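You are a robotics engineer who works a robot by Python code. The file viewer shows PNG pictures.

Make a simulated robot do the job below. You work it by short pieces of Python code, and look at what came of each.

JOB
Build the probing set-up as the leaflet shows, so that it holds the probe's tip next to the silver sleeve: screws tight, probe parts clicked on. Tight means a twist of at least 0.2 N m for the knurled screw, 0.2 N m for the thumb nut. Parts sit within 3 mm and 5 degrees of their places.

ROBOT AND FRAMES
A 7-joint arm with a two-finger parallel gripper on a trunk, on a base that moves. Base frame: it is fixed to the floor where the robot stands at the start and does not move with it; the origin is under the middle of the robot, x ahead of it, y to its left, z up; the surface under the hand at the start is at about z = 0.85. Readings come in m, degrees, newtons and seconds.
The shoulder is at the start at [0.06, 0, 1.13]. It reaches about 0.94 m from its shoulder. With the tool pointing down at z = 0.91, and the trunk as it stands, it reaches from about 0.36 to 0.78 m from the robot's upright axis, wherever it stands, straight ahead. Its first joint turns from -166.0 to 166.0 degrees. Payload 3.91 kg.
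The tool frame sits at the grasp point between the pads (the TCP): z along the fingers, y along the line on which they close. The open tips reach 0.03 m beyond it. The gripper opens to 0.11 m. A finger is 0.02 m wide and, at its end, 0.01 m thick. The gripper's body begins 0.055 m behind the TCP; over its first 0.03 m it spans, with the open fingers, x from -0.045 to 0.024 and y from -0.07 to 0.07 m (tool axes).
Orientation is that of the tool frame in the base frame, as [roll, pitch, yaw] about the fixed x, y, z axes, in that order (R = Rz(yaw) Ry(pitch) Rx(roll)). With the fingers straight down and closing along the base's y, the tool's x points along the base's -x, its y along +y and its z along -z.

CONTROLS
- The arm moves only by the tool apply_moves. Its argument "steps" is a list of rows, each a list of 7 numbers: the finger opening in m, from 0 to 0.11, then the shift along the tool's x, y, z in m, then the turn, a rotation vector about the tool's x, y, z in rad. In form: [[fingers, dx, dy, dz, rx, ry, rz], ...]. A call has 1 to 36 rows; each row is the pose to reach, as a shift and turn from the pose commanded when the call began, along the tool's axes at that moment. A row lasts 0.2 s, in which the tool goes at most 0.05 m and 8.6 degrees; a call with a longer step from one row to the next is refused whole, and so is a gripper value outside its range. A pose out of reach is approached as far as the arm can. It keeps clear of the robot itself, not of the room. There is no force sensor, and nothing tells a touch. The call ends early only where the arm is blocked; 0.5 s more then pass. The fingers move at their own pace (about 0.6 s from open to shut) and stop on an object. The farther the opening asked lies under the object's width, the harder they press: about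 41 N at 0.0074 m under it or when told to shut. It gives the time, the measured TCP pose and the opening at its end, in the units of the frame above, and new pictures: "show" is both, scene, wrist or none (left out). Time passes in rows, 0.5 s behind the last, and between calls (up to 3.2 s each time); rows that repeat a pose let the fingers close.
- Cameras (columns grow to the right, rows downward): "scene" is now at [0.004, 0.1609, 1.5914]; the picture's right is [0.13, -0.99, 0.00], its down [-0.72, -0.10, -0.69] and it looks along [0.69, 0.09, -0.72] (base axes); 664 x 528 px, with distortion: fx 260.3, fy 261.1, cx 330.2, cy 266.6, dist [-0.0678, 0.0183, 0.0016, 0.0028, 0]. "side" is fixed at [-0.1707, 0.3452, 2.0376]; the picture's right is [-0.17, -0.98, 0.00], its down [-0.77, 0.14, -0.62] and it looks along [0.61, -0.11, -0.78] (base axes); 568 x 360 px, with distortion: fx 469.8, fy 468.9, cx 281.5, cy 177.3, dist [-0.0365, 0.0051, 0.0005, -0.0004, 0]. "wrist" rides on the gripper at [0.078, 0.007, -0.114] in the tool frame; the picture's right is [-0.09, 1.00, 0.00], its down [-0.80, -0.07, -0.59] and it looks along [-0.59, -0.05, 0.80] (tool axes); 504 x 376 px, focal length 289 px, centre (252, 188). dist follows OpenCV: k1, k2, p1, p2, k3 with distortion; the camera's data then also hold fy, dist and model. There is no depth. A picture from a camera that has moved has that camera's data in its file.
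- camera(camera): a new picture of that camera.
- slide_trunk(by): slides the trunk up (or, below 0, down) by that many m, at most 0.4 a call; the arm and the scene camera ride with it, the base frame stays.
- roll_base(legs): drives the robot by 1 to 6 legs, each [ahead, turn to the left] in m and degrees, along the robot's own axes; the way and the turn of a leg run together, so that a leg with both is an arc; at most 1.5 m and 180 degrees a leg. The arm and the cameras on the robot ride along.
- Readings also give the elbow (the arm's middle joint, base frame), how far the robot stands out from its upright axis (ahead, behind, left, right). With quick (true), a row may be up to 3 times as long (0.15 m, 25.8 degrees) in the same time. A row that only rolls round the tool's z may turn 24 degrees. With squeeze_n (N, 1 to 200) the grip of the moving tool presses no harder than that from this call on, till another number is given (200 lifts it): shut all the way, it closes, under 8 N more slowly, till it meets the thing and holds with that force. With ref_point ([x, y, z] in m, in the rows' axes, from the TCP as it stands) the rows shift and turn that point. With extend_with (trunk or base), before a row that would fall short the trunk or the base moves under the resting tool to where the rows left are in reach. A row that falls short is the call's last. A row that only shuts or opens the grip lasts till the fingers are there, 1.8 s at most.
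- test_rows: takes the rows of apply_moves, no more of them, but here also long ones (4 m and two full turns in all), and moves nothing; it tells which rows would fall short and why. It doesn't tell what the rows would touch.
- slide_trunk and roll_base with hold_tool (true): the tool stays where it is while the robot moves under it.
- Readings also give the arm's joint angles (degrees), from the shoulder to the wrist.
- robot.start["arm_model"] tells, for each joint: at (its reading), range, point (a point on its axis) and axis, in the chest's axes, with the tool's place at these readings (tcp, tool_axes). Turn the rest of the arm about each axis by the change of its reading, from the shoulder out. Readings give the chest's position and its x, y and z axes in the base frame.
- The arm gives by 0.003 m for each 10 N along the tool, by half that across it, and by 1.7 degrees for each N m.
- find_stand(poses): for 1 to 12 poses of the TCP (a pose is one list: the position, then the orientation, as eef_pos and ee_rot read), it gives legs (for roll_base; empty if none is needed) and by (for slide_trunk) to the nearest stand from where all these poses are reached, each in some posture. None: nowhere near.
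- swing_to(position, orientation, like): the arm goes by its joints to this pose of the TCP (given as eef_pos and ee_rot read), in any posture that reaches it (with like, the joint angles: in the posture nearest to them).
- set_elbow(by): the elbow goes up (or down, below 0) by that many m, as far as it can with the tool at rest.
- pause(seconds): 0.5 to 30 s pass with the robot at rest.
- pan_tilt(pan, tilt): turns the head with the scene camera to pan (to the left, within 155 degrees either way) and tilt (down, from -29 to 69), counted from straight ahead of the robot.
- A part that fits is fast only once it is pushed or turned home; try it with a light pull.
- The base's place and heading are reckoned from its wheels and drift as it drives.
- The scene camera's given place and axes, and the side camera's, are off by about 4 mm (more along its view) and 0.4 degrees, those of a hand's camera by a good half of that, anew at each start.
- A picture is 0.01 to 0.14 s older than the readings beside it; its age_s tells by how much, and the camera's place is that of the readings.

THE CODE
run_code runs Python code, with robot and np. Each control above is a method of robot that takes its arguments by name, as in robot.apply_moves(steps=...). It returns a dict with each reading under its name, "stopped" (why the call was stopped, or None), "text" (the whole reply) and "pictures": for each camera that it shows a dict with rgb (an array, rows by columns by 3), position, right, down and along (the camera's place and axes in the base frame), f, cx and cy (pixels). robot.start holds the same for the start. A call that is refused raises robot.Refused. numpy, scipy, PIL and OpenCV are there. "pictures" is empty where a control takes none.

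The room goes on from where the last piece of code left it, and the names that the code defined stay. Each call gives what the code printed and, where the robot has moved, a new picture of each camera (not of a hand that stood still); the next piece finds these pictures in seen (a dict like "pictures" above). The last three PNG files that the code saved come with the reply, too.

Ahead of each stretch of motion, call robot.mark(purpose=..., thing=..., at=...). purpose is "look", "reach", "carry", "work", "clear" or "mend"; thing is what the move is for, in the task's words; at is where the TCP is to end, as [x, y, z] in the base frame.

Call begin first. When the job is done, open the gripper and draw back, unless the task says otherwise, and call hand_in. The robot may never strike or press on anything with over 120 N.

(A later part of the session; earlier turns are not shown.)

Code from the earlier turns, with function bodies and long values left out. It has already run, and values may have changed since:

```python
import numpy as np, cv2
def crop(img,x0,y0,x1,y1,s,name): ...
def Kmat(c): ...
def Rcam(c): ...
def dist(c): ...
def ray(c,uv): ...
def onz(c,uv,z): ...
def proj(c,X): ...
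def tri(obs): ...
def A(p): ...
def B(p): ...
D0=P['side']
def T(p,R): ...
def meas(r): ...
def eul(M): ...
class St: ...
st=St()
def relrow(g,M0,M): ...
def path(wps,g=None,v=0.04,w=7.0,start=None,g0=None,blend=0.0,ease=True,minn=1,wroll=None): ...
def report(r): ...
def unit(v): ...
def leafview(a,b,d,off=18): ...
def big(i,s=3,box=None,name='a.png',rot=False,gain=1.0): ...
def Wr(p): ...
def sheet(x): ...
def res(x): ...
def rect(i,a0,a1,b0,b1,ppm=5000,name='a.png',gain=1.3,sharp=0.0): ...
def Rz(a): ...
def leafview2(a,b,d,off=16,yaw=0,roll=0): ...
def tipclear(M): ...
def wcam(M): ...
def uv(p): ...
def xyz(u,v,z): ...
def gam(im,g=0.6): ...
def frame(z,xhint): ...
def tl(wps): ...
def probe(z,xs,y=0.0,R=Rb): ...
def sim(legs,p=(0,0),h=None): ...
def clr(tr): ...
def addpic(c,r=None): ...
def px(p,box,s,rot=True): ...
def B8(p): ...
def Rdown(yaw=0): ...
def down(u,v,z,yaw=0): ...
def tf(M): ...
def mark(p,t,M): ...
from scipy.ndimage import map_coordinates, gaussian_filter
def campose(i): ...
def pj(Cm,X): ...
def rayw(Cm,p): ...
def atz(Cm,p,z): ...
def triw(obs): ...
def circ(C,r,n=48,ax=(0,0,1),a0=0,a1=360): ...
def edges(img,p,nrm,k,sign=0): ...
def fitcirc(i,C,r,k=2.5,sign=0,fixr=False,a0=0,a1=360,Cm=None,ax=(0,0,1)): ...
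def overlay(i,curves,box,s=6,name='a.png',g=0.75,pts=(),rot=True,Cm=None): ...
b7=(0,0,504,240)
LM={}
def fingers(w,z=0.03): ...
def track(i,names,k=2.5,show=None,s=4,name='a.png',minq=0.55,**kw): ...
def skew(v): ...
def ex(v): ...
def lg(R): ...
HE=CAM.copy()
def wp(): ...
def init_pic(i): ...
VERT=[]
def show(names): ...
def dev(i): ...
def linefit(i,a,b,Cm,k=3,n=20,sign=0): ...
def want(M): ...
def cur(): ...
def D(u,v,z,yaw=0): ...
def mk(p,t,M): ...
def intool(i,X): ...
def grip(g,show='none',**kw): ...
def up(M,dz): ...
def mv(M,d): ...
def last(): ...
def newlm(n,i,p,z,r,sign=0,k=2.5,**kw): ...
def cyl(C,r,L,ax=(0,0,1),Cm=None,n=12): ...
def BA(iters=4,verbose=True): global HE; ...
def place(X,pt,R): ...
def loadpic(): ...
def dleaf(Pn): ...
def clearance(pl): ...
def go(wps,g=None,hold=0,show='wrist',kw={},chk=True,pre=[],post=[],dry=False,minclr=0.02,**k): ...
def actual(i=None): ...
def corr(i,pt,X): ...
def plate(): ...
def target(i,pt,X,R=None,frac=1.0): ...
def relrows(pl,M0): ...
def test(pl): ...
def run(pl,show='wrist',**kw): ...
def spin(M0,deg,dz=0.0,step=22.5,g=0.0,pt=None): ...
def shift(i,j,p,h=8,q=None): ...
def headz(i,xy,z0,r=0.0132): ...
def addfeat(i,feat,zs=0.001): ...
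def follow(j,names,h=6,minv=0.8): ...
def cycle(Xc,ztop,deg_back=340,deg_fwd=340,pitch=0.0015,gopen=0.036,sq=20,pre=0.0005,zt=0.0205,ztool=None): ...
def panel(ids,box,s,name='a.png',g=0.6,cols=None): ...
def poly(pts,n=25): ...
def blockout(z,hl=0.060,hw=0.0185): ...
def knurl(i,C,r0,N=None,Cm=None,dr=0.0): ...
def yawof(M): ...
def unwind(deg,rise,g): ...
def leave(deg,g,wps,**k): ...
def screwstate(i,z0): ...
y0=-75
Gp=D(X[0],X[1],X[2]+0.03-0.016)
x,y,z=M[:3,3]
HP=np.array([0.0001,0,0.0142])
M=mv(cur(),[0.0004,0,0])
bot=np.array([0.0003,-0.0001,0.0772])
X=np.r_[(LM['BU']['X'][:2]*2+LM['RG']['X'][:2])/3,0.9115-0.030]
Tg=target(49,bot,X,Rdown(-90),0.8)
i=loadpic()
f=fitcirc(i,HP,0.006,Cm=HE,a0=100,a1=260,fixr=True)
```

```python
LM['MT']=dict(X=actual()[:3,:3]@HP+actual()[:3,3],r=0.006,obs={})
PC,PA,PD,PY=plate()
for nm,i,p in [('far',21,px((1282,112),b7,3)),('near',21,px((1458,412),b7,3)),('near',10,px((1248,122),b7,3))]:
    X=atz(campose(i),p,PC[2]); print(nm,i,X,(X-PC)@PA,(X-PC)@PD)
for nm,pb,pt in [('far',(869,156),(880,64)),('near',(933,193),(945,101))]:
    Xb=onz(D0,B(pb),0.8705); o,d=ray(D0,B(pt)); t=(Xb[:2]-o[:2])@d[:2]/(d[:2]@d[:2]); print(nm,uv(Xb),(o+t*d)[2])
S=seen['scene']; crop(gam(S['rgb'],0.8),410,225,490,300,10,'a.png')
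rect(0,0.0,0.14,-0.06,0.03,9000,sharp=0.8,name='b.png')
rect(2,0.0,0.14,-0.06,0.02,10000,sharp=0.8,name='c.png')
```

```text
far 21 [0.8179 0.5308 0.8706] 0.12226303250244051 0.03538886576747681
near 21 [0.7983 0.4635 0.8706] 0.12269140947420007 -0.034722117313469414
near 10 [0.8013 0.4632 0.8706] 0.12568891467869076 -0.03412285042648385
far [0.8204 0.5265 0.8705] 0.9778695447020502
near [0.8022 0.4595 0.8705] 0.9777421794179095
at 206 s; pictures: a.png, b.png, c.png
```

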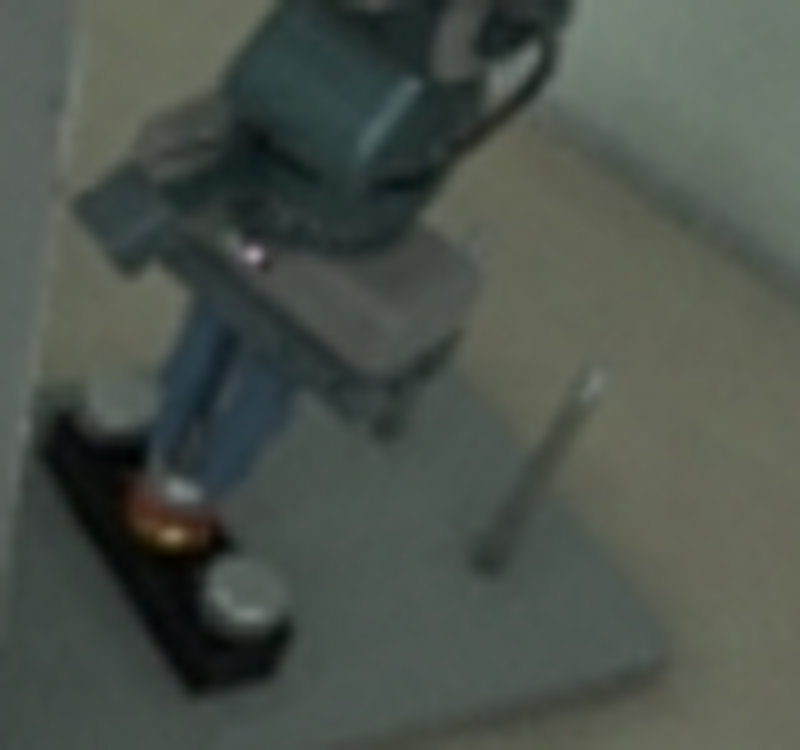

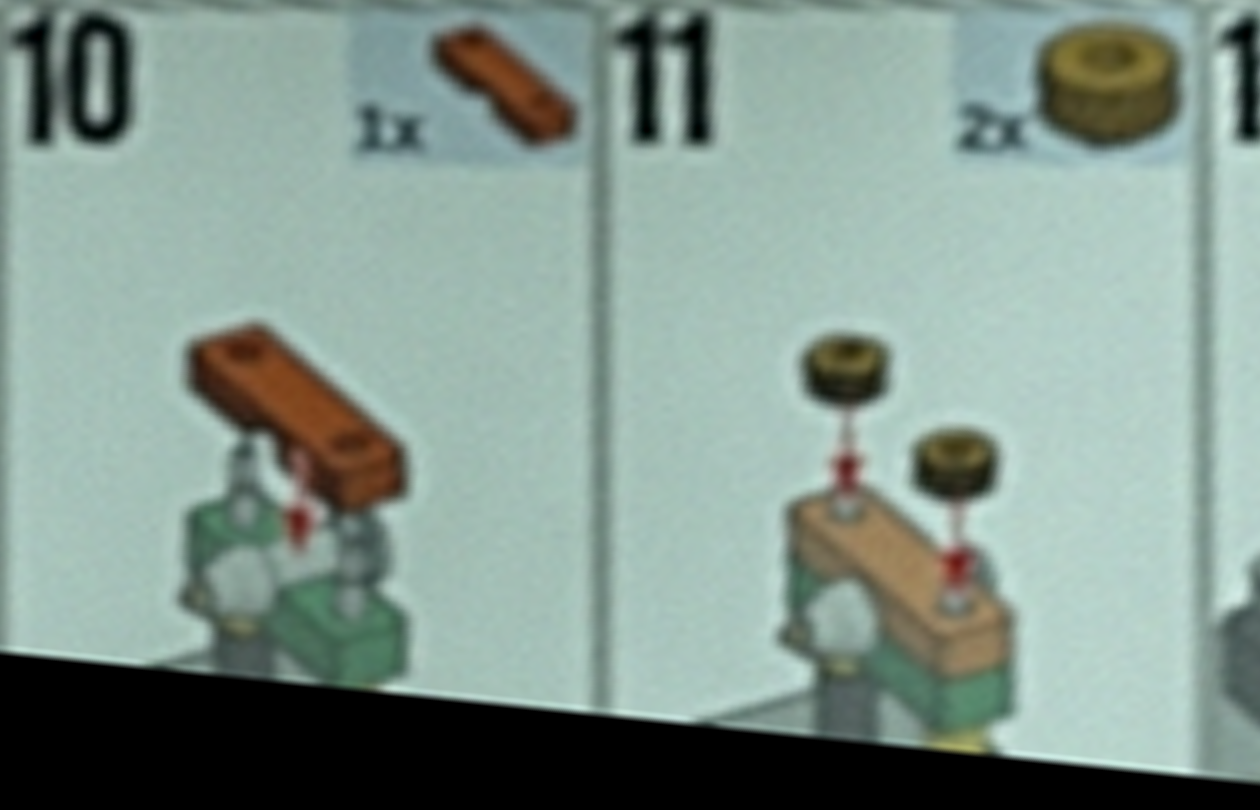

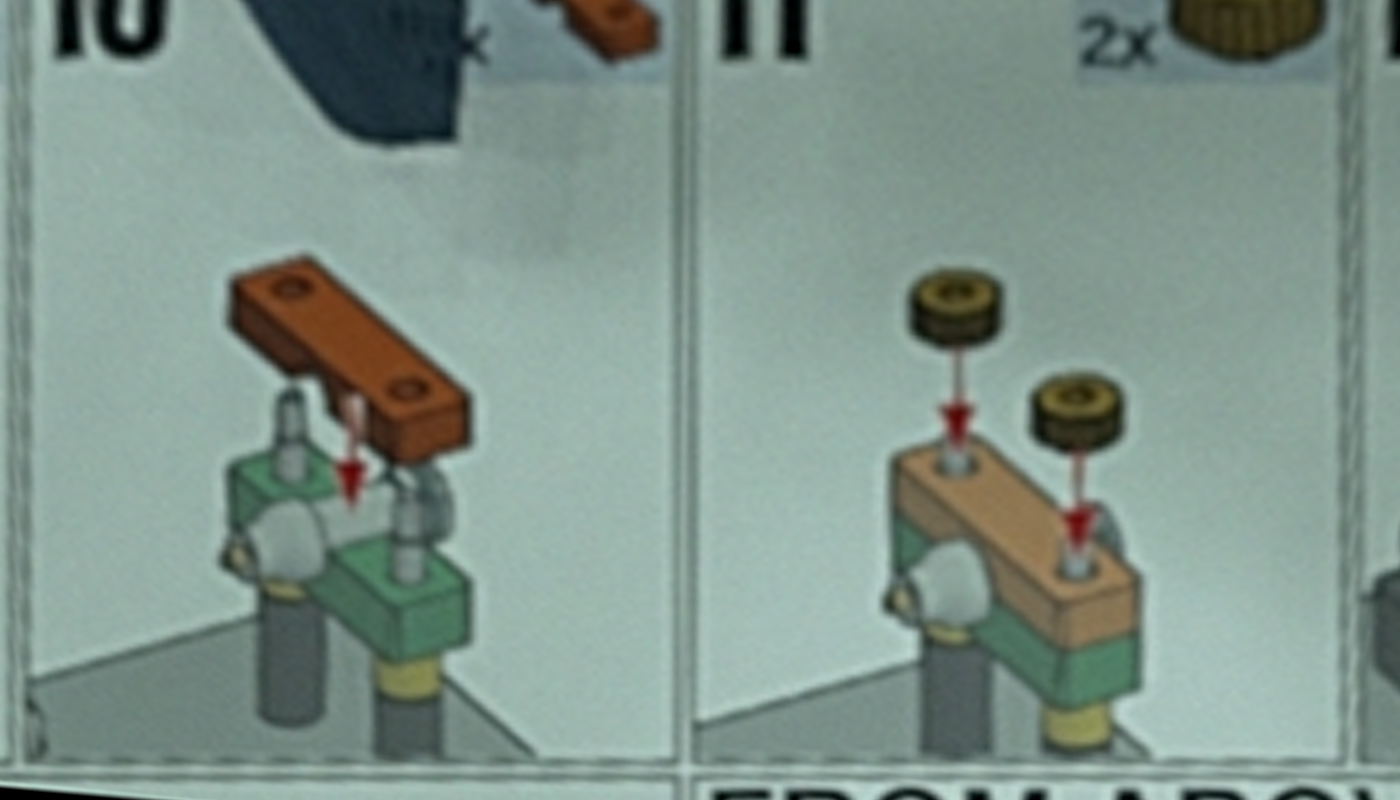

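```python
def bearing(i,xy,r,z0,z1,k=3.0,Cm=None,n=24):
    Cm=campose(i) if Cm is None else Cm
    img=gaussian_filter(st.pics[i]['rgb'].astype(float),(0.6,0.6,0))
    d=unit(np.r_[np.array(xy)-Cm[:2,3],0]); s=np.array([-d[1],d[0],0]); offs=[]
    for sg in (1,-1):
        X=np.linspace(np.r_[xy,z0],np.r_[xy,z1],n)+sg*r*s; p=pj(Cm,X); t=unit(p[-1]-p[0]); nr=np.tile([t[1],-t[0]],(n,1))
        sc=((pj(Cm,X+0.001*s)-p)*nr).sum(1)/0.001
        off,w=edges(img,p,nr,k); ok=(w>np.percentile(w,25))&(p[:,1]<205+ (252-p[:,0])*0.04)
        if ok.sum()<5: return None
        offs.append(np.median((off/sc)[ok]))
    return s[:2],(offs[0]+offs[1])/2+s[:2]@xy,r+(offs[0]-offs[1])/2
def fitaxis(xy,lst,r=0.005,verbose=True):
    xy=np.array(xy,float)
    for it in range(2):
        Bs=[(i,bearing(i,xy,r,z0,z1,k=3 if it==0 else 2)) for i,z0,z1 in lst]; Bs=[(i,b) for i,b in Bs if b is not None and abs(b[2]-r)<0.0009]
        Am=np.array([b[0] for i,b in Bs]+[[0.05,0],[0,0.05]]); y=np.r_[[b[1] for i,b in Bs],0.05*xy]
        xy=np.linalg.lstsq(Am,y,rcond=None)[0]
    if verbose: print(xy,[(i,round(float(b[0]@xy-b[1])*1000,2),round(float(b[2])*1000,2),round(float(np.degrees(np.arctan2(b[0][1],b[0][0]))))) for i,b in Bs])
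    return xy
SF=fitaxis((PC+0.123*PA+0.035*PD)[:2],[(20,0.875,0.91),(21,0.875,0.90),(25,0.876,0.895),(26,0.876,0.895),(27,0.876,0.895),(28,0.876,0.895)])
SN=fitaxis((PC+0.123*PA-0.035*PD)[:2],[(10,0.875,0.91),(21,0.874,0.885),(25,0.875,0.888),(26,0.875,0.888),(27,0.875,0.888),(42,0.875,0.91),(43,0.874,0.885)])
for X in (SF,SN): print((X-PC[:2])@PA[:2],(X-PC[:2])@PD[:2])
st_c=lambda xy,i: cyl(np.r_[xy,0.8705],0.005,0.09,Cm=campose(i),n=40)
overlay(21,[st_c(SF,21),st_c(SN,21)],(0,80,130,240),6,'a.png'); overlay(42,[st_c(SN,42)],(80,160,170,240),8,'b.png'); overlay(25,[st_c(SF,25),st_c(SN,25)],(420,0,504,140),7,'c.png')
```

```text
[0.8187 0.5308] [(20, 0.0, 4.88, 106), (26, -0.0, 4.88, 28)]
[0.7983 0.4639] [(10, -0.44, 5.86, 73), (21, 0.14, 5.24, 92), (25, -0.2, 4.9, 11), (26, -0.32, 4.9, 10), (27, 0.61, 4.94, 11), (42, 0.27, 4.89, 78)]
0.12297046467567135 0.0355596387638189
0.12259688777580474 -0.03438385448605655
at 206 s; pictures: a.png, b.png, c.png
```

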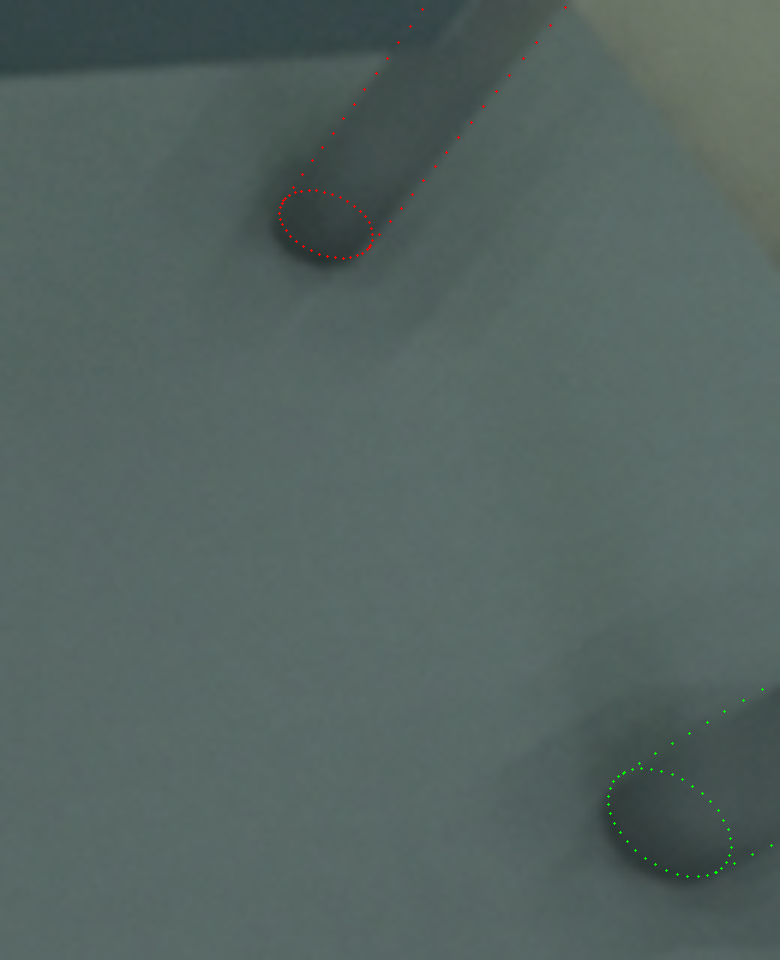

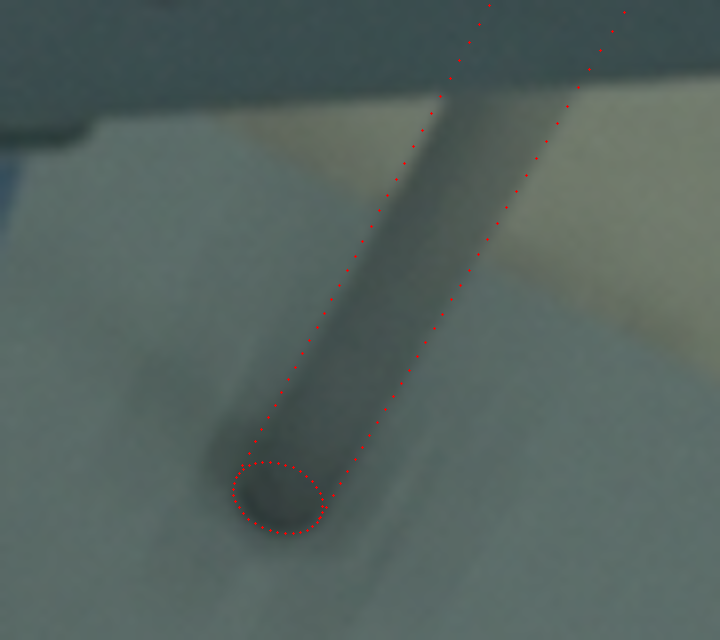

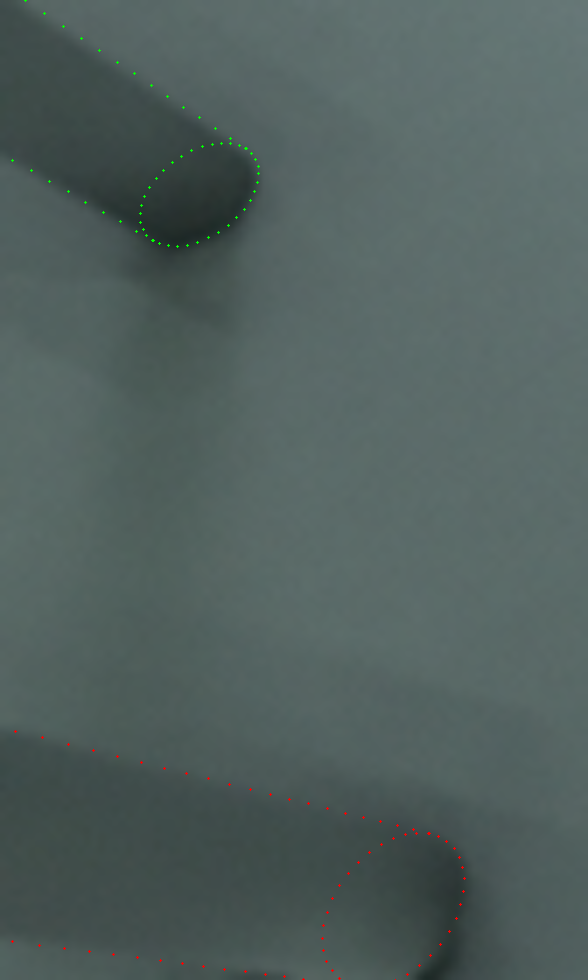

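```python
M=up(cur(),0.003); y0=-90
mk('clear','mandrel',up(M,0.04))
go([],pre=[(0.0,M),(0.03,M)],show='none')
show(['blk1','blk2']); X=LM['blk1']['X']; Gp=D(X[0],X[1],X[2]+0.03-0.0115); x,y,z=M[:3,3]
mk('reach','black spacer',Gp)
r=go([up(M,0.022),D(x-0.015,y+0.015,z+0.045,y0+5),D(0.49,0.71,1.0,-35),up(Gp,0.06),up(Gp,0.02),Gp],g=0.031,v=[0.015,0.04,0.045,0.045,0.025,0.012],w=8.3,blend=2)
i=last(); track(i,['blk1','blk2','nut1','t1','t2','t3'],show=(50,0,450,230),s=4,minq=0.6); BA(); dev(i); print(intool(i,LM['blk1']['X']))
```

```text
2 rows, clearance (0.155, 0.298)
t 207.0 uvz [0.6919 0.5312 0.9587] grip 0.0299 err mm [ 1.  -0.3  0.1] deg [ 0.05  0.07 -0.23] q [38.3, 52.5, -34.7, 90.5, 37.2, 49.0, 0.7] chest 1.164
  blk1 [0.1619 0.7419 0.9075] sd [0.2 0.3 0.6] r 9.5 [6, 7, 44, 45]
  blk2 [0.1143 0.7413 0.9075] sd [0.3 0.3 0.6] r 9.3 [6, 7]
21 rows, clearance (0.056, 0.098)
t 211.7 uvz [0.1635 0.7415 0.9262] grip 0.0299 err mm [ 1.6 -0.4  0.2] deg [ 0.1  -0.3  -0.21] q [-14.9, 41.7, -12.8, 112.2, 18.0, 27.8, -12.4] chest 1.1641
  pic 51 wrist
blk1 d [ 0.55 -1.46] r 9.81 q 0.92 
blk2 d [ 1.05 -1.3 ] r 9.74 q 0.82 
nut1 d [ 0.57 -1.13] r 13.29 q 0.88 
t1 d [ 0.82 -2.62] r 5.97 q 0.35 REJ
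t2 d [ 0.82 -1.15] r 5.46 q 0.63 
t3 d [ 0.36 -1.15] r 5.55 q 1.0 
BA rms 0.15 worst [(0.6, 'B3', 33), (0.5, 'pin1', 8), (0.4, 'sleeve', 6), (0.4, 'pin1', 9)] HE mm [ 1.4   0.98 -1.24] deg [ 0.01 -0.01  0.02] sd [0.24 0.2  0.4 ]
 pic 51 tool [0.1627 0.7422 0.9263] dev mm [0.74 0.26 0.36] deg [ 0.06 -0.23 -0.14]
[0.0003 0.0009 0.019 ]
at 212 s; pictures: scene, wrist, side, a.png
```

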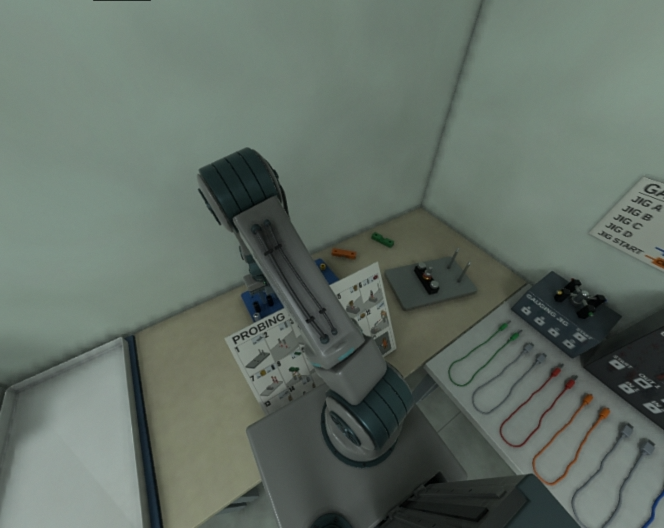

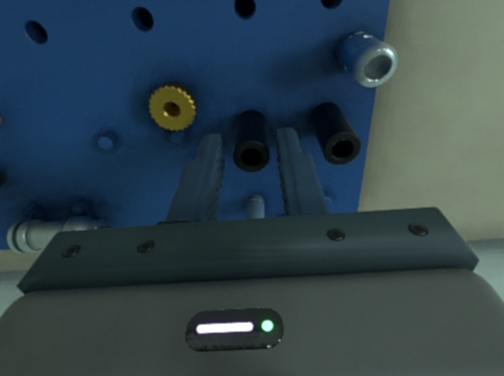

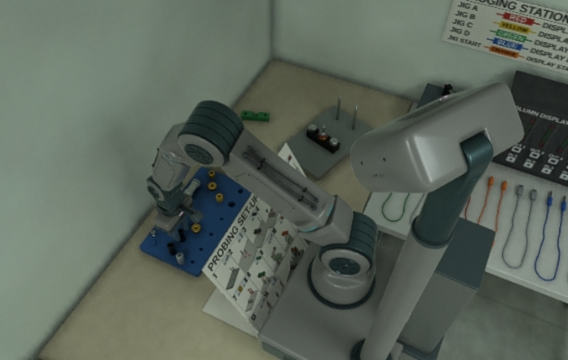

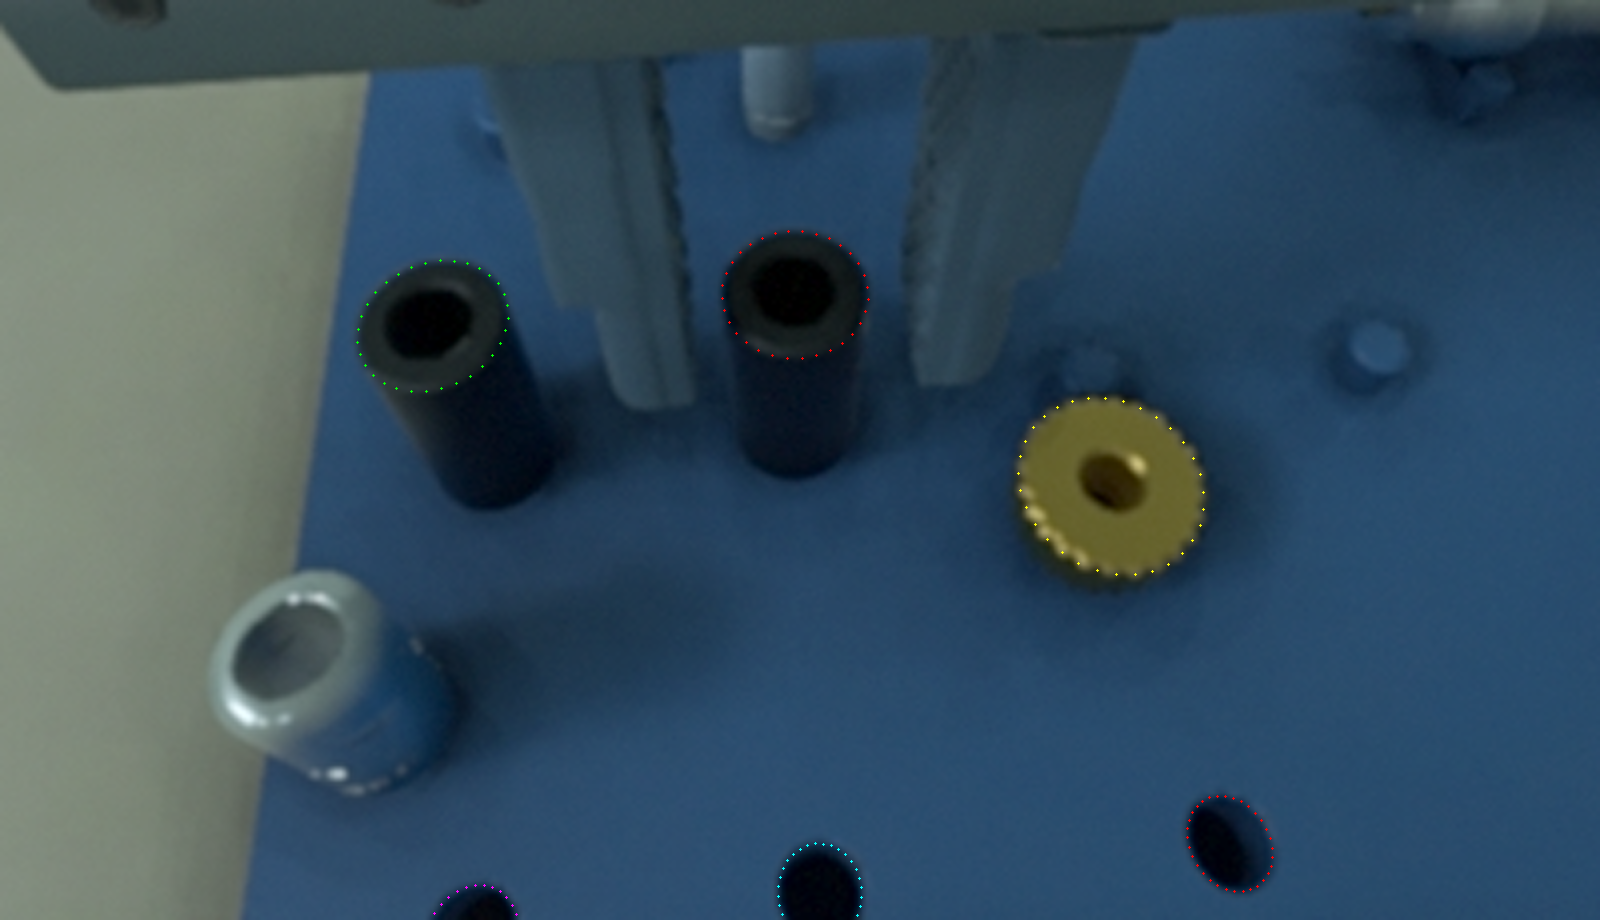

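```python
HP=np.array([0.0,0,0.019]); M=target(51,HP,LM['blk1']['X'],Rdown(0)); bot=HP+[0,0,0.0425]
ZS=0.978
Tg=place(np.r_[SF,ZS+0.026],bot,Rdown(-75))
mk('carry','black spacer',place(np.r_[SF,0.871],bot,Rdown(-75)))
r=go([up(M,0.025),mv(M,[0.01,0,0.08]),D(0.49,0.71,1.04,-30),mv(Tg,[-0.03,0.015,0.008]),Tg],pre=[(0.024,M),(0.0,M)],v=[0.015,0.03,0.045,0.045,0.02],w=8.3,blend=2)
i=last(); print('elbow',uv(r['elbow']))
f=fitcirc(i,HP,0.0098,Cm=HE); print(f['C'],f['r'],f['q'])
overlay(i,[st_c(SF,i),st_c(SN,i),circ(np.r_[SF,ZS],0.004),circ(np.r_[SN,ZS],0.004)],(130,20,300,190),7,'a.png',g=0.7)
overlay(i,[cyl(HP,0.01,0.0425)],(215,85,285,185),10,'b.png',Cm=HE,g=0.6)
```

```text
25 rows, clearance (0.067, 0.098)
t 217.2 uvz [0.8187 0.5303 1.0662] grip 0.0186 err mm [ 0.1 -0.4  0.7] deg [-0.05  0.19  0.09] q [52.8, 60.2, -33.4, 50.8, 29.5, 75.8, -5.8] chest 1.1639
  pic 52 wrist
elbow [0.4771 0.4584 1.3272]
[ 0.0003 -0.      0.0192] 0.009800317685745949 0.8166666666666667
at 217 s; pictures: scene, wrist, side, a.png, b.png
```

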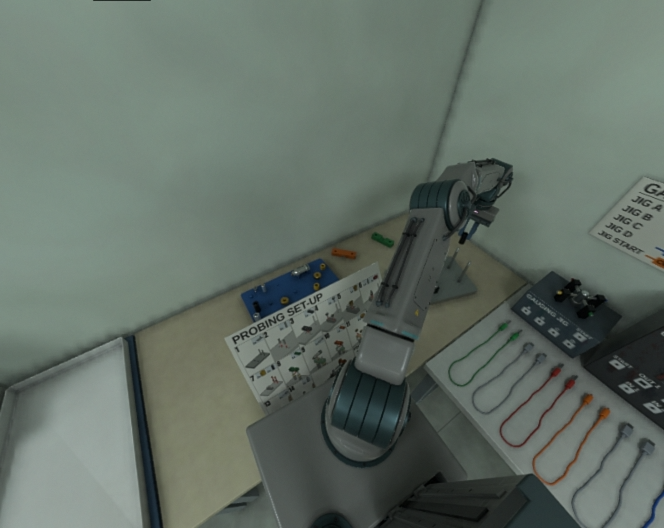

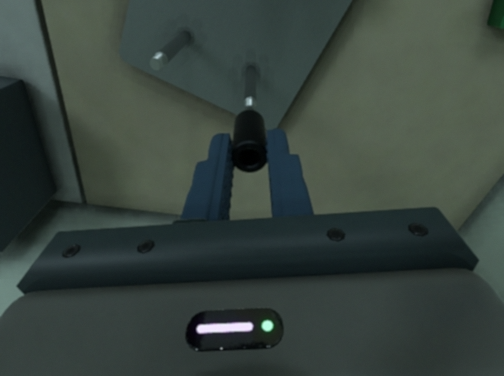

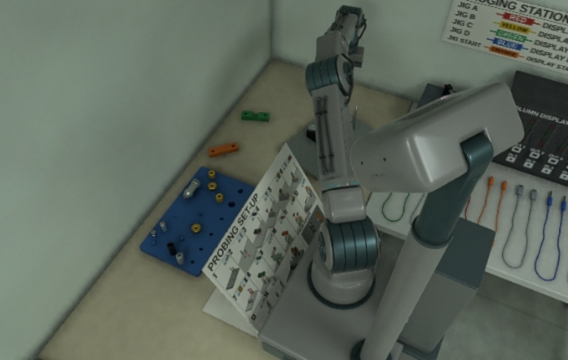

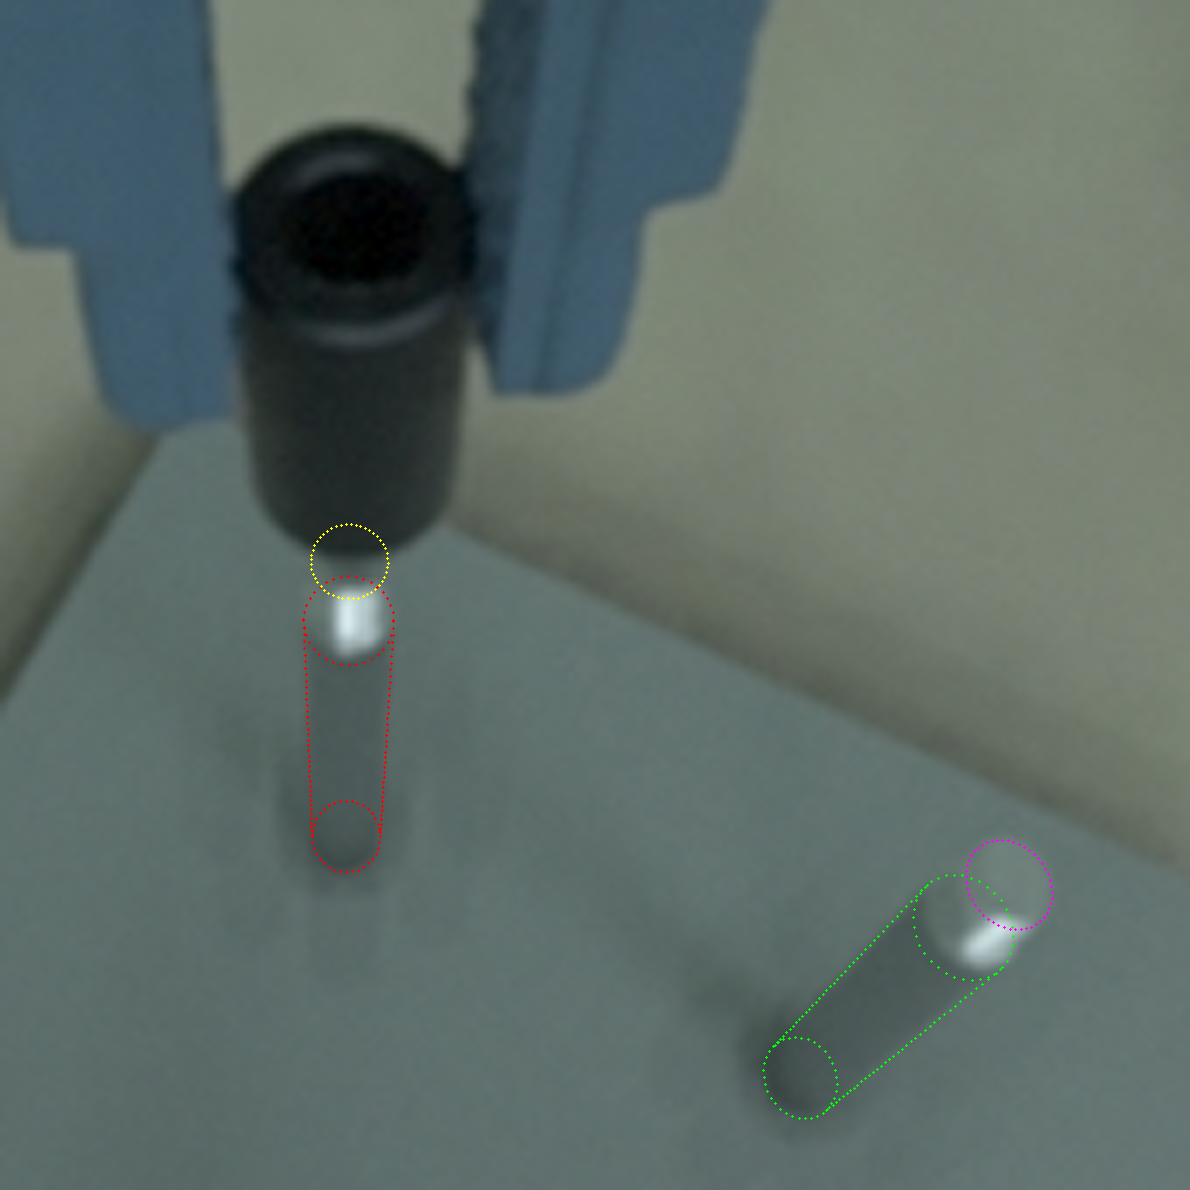

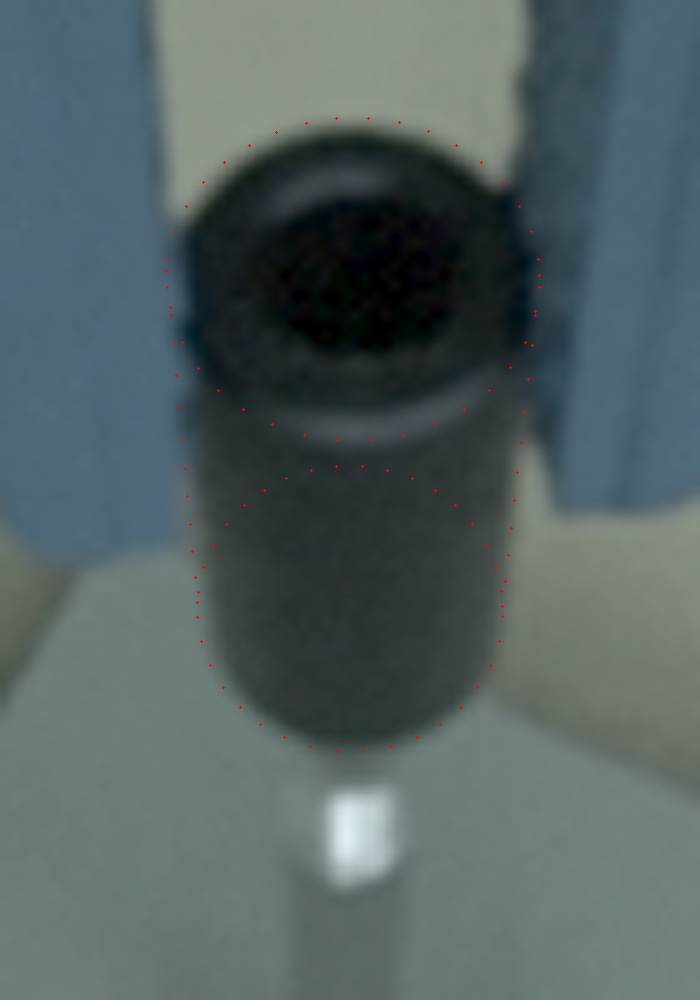

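```python
for nm,xy in (('far',SF),('near',SN)):
    b=bearing(52,xy,0.005,0.885,0.95,k=2); print(nm,b[0],'offset mm',round((b[1]-b[0]@xy)*1000,2),round(b[2]*1000,2))
f=fitcirc(52,np.r_[SN,ZS],0.004,k=2); print(f,pj(campose(52),np.r_[SN,ZS])); dev(52)
bot=np.array([0.0002,0,0.0615])
Tg=target(52,bot,np.r_[SF,PC[2]+0.0005],Rdown(-75),0.7); print(Tg[:3,3]); h=ZS-PC[2]
r=go([up(Tg,h+0.005),up(Tg,h-0.010),up(Tg,h-0.030)],v=[0.01,0.005,0.007])
i=loadpic(); dev(i); overlay(i,[st_c(SF,i),st_c(SN,i),circ(np.r_[SN,ZS],0.004)],(100,40,300,200),6,'a.png',g=0.7)
```

```text
far [-0.1588  0.9873] offset mm 0.11 4.86
near [0.6859 0.7277] offset mm 0.23 4.76
{'p': array([155.0571,  63.835 ]), 'r': np.float64(0.003723998130821691), 'C': array([0.7987, 0.4637, 0.9783]), 'rms': 0.31913921550509566, 'q': 0.7} [[155.3344  63.1434]]
 pic 52 tool [0.8186 0.5308 1.0657] dev mm [-0.08  0.08  0.18] deg [-0.04  0.09  0.02]
[0.8189 0.5308 0.9325]
10 rows, clearance (0.275, 0.29)
t 219.4 uvz [0.8192 0.5297 1.0098] grip 0.0186 err mm [ 0.3 -1.1 -0.1] deg [-0.11  0.35  0.1 ] q [52.1, 64.0, -33.9, 53.3, 32.1, 70.5, -7.3] chest 1.1642
  pic 53 wrist
 pic 53 tool [0.8186 0.53   1.0103] dev mm [-0.3  -0.74  0.43] deg [-0.18  0.33  0.09]
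at 219 s; pictures: scene, wrist, side, a.png
```

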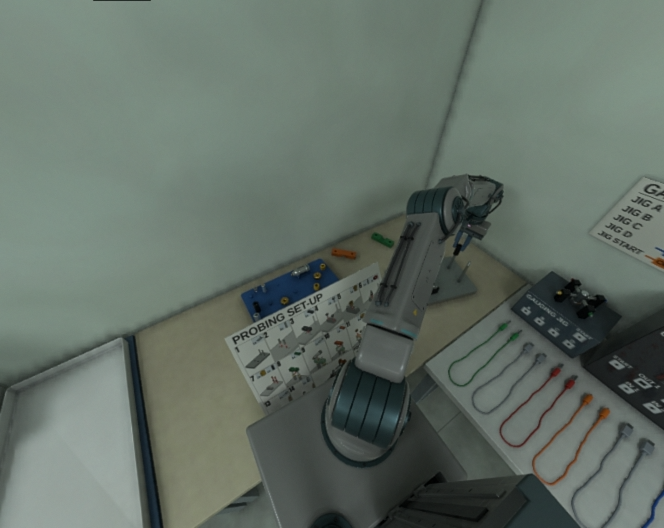

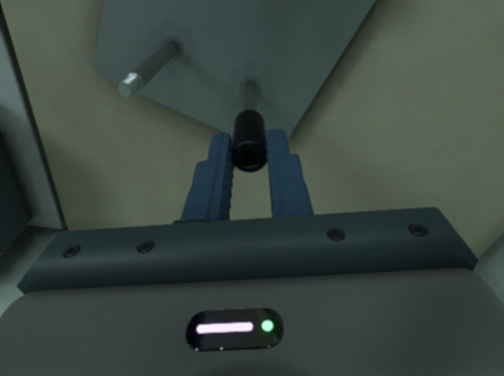

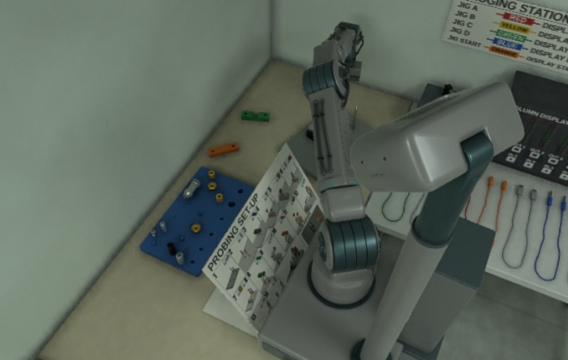

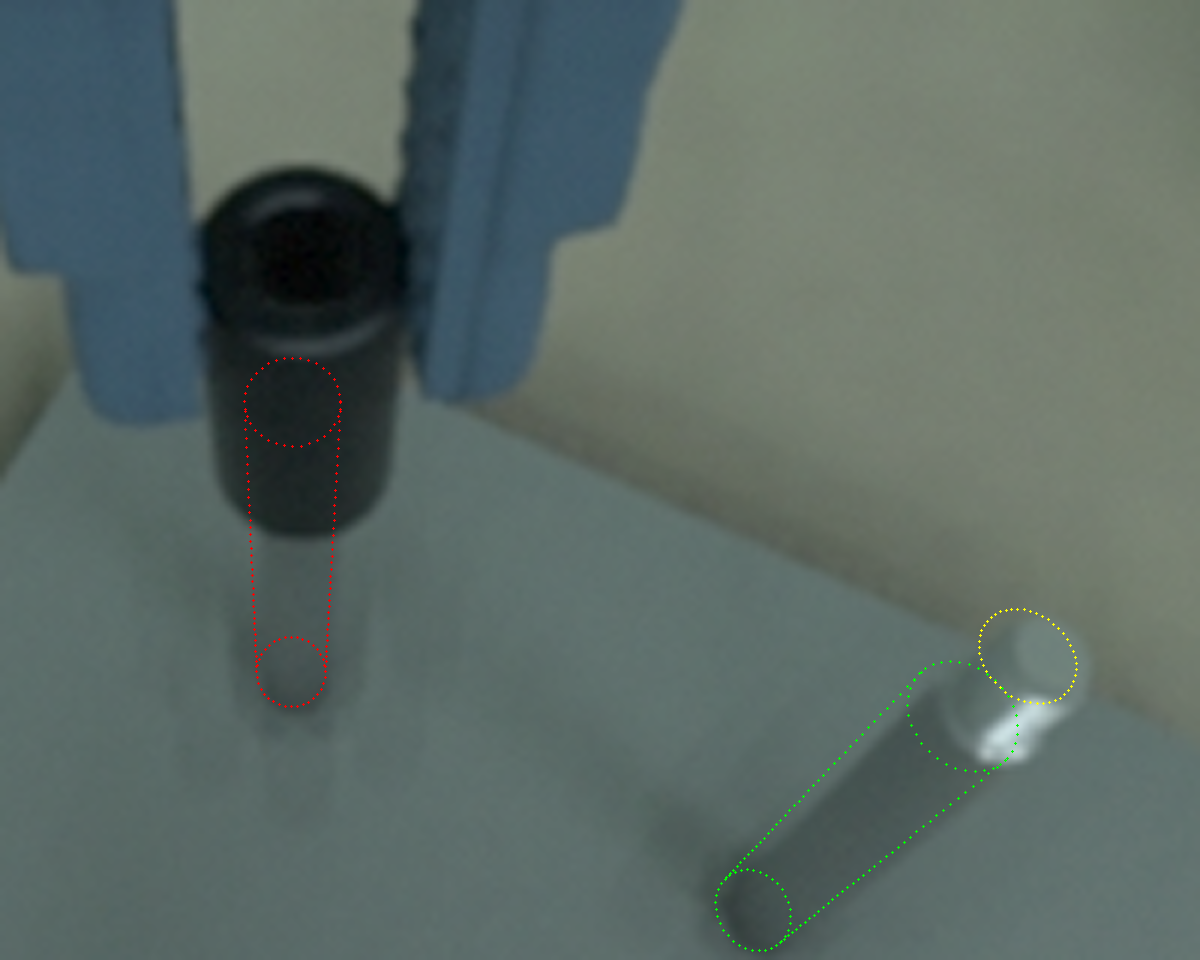

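```python
r=go([up(Tg,0.008),up(Tg,-0.002)],v=[0.014,0.005])
i=loadpic(); dev(i); big(i,3,(0,0,504,240),rot=True,gain=1.4)
```

```text
9 rows, clearance (0.275, 0.29)
t 221.2 uvz [0.819  0.5308 0.9323] grip 0.0186 err mm [0.1 0.  1.8] deg [-0.11  0.35  0.1 ] q [52.8, 70.0, -31.6, 54.0, 33.3, 63.7, -7.9] chest 1.1643
  pic 54 wrist
 pic 54 tool [0.8184 0.5314 0.9324] dev mm [-0.47  0.66  1.95] deg [-0.17  0.23  0.08]
at 221 s; pictures: scene, wrist, side, a.png
```

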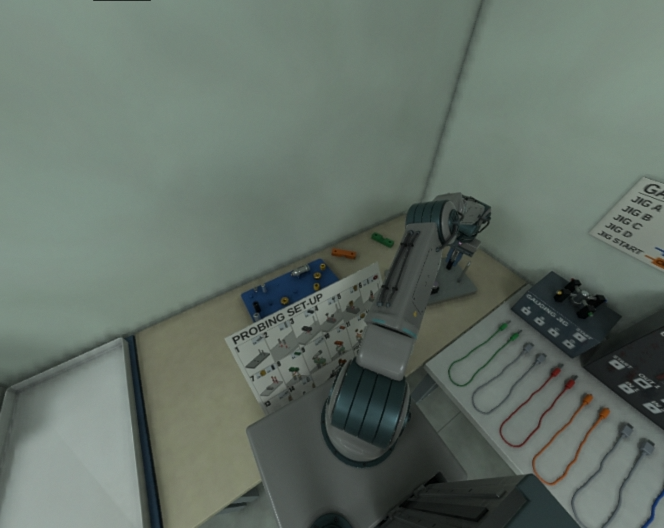

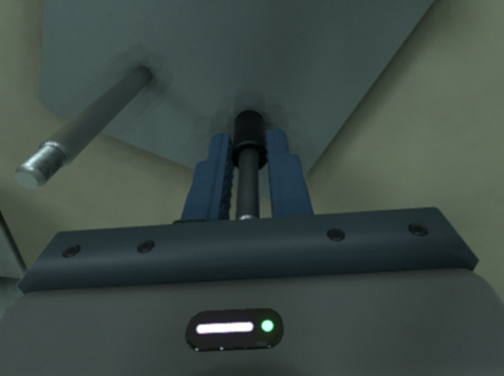

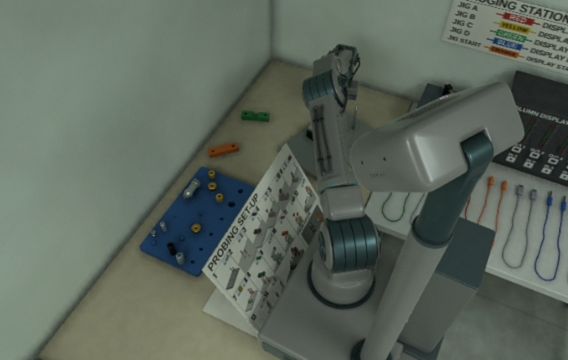

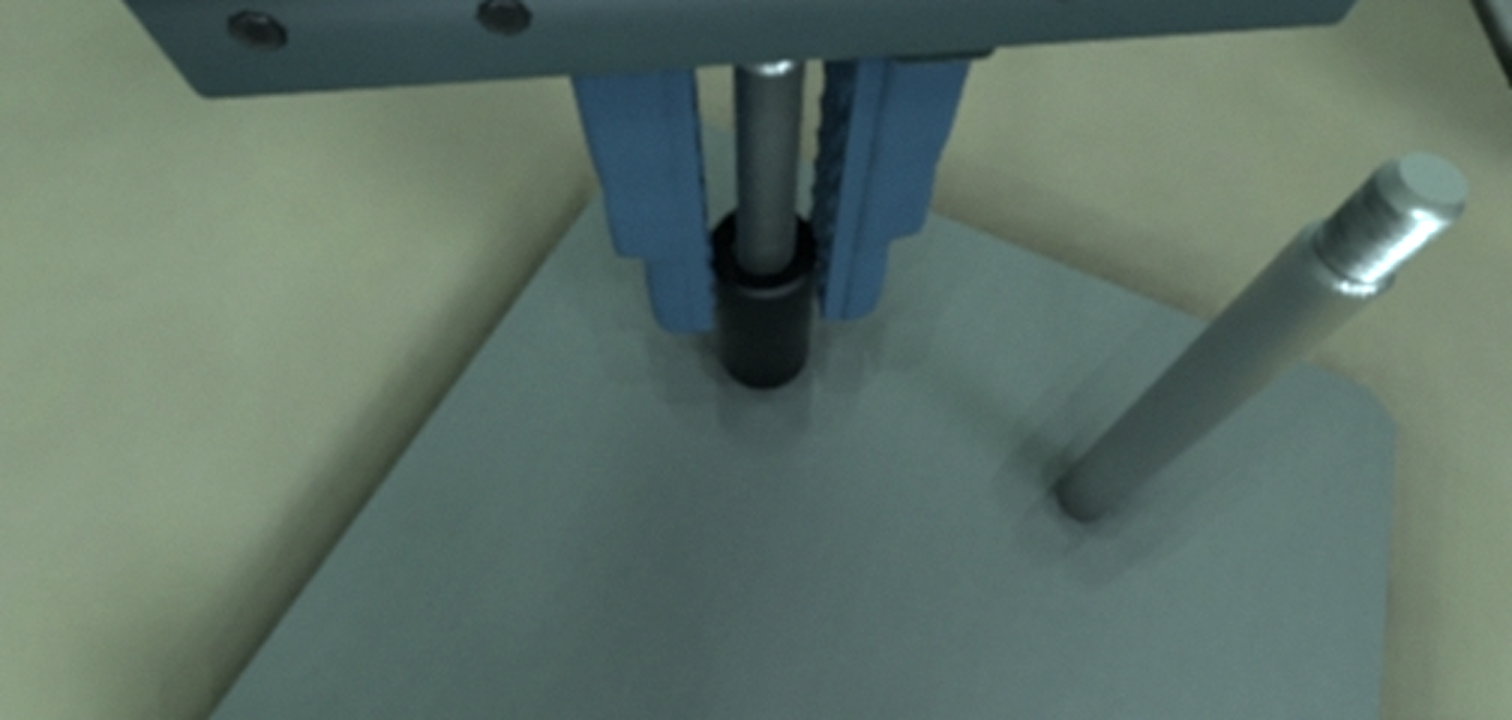

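```python
p54=px((1431,180),b7,3); p53=px((1048,655),(100,40,300,200),6)
f54=fitcirc(54,atz(campose(54),p54,0.978),0.0032,k=2); f53=fitcirc(53,atz(campose(53),p53,0.978),0.0032,k=2); print(f54,f53)
LM['TN']=dict(X=np.r_[SN,0.978],r=0.0032,obs={54:f54['p'],53:f53['p']},w=1.5)
VERT.append(('TN','h4',np.r_[SN,0.978]-LM['h4']['X'],(0.0004,0.0004,0.003))); BA(); show(['TN']); dev(53); dev(54)
def rise_leave(thing,gopen,zclear,unload,wps,g,v):
    M=up(cur(),unload); mk('clear',thing,up(M,zclear-M[2,3]))
    go([],pre=[(0.0,M),(gopen,M)],show='none')
    return M
M=rise_leave('black spacer',0.032,1.03,0.0018,None,None,None); x,y,z=M[:3,3]
X=LM['blk2']['X']; Gp=D(X[0],X[1],X[2]+0.03-0.011)
mk('reach','black spacer',Gp)
r=go([up(M,0.03),D(x,y,1.03,-75),D(x-0.05,y+0.03,1.04,-68),D(0.49,0.71,1.02,-35),up(Gp,0.06),up(Gp,0.02),Gp],g=0.031,v=[0.018,0.03,0.04,0.045,0.045,0.025,0.012],w=8.3,blend=1.5)
i=last(); track(i,['blk2','nut1','t1','t2'],show=(50,0,450,230),s=4,minq=0.65); BA(); dev(i); print(intool(i,LM['blk2']['X']))
```

```text
{'p': array([ 25.6828, 180.2841]), 'r': np.float64(0.0030606698209875807), 'C': array([0.8002, 0.4618, 0.9782]), 'rms': 0.14283861294286668, 'q': 0.9333333333333333} {'p': array([124.015,  89.606]), 'r': np.float64(0.003197124113594732), 'C': array([0.7984, 0.4617, 0.9778]), 'rms': 0.4341690742964017, 'q': 0.6666666666666666}
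BA rms 0.15 worst [(0.6, 'B3', 33), (0.5, 'pin1', 8), (0.4, 'sleeve', 6), (0.4, 'pin1', 9)] HE mm [ 1.38  0.98 -1.22] deg [ 0.01 -0.01  0.02] sd [0.24 0.2  0.4 ]
  TN [0.798  0.4635 0.9803] sd [0.4 0.4 0.8] r 3.2 [54, 53]
 pic 53 tool [0.8192 0.5308 1.0103] dev mm [0.27 0.08 0.38] deg [-0.18  0.31  0.09]
 pic 54 tool [0.8181 0.5313 0.9323] dev mm [-0.75  0.53  1.87] deg [-0.18  0.19  0.06]
2 rows, clearance (0.275, 0.29)
t 221.9 uvz [0.819  0.5309 0.9319] grip 0.0313 err mm [ 0.2  0.2 -0.4] deg [-0.1   0.35  0.1 ] q [52.8, 70.0, -31.6, 54.0, 33.3, 63.6, -8.0] chest 1.1642
26 rows, clearance (0.064, 0.099)
t 227.4 uvz [0.1139 0.7417 0.927 ] grip 0.0313 err mm [-0.2  0.4  0.7] deg [-0.1  -0.1  -0.01] q [-21.2, 42.1, -13.5, 111.2, 18.7, 28.8, -7.1] chest 1.1639
  pic 55 wrist
blk2 d [-0.01 -1.38] r 9.81 q 0.92 
nut1 d [ 0.24 -0.86] r 13.3 q 0.8 
t1 d [ 0.08 -0.36] r 5.36 q 0.67 
t2 d [-0.17 -0.66] r 5.54 q 0.97 
BA rms 0.15 worst [(0.6, 'B3', 33), (0.5, 'pin1', 8), (0.4, 'blk2', 6), (0.4, 'sleeve', 6)] HE mm [ 1.34  1.01 -1.22] deg [0.02 0.   0.01] sd [0.23 0.2  0.4 ]
 pic 55 tool [0.114  0.7414 0.927 ] dev mm [-0.16  0.1   0.71] deg [-0.07 -0.12 -0.08]
[ 0.0002 -0.0001  0.0199]
at 227 s; pictures: scene, wrist, side, a.png
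```

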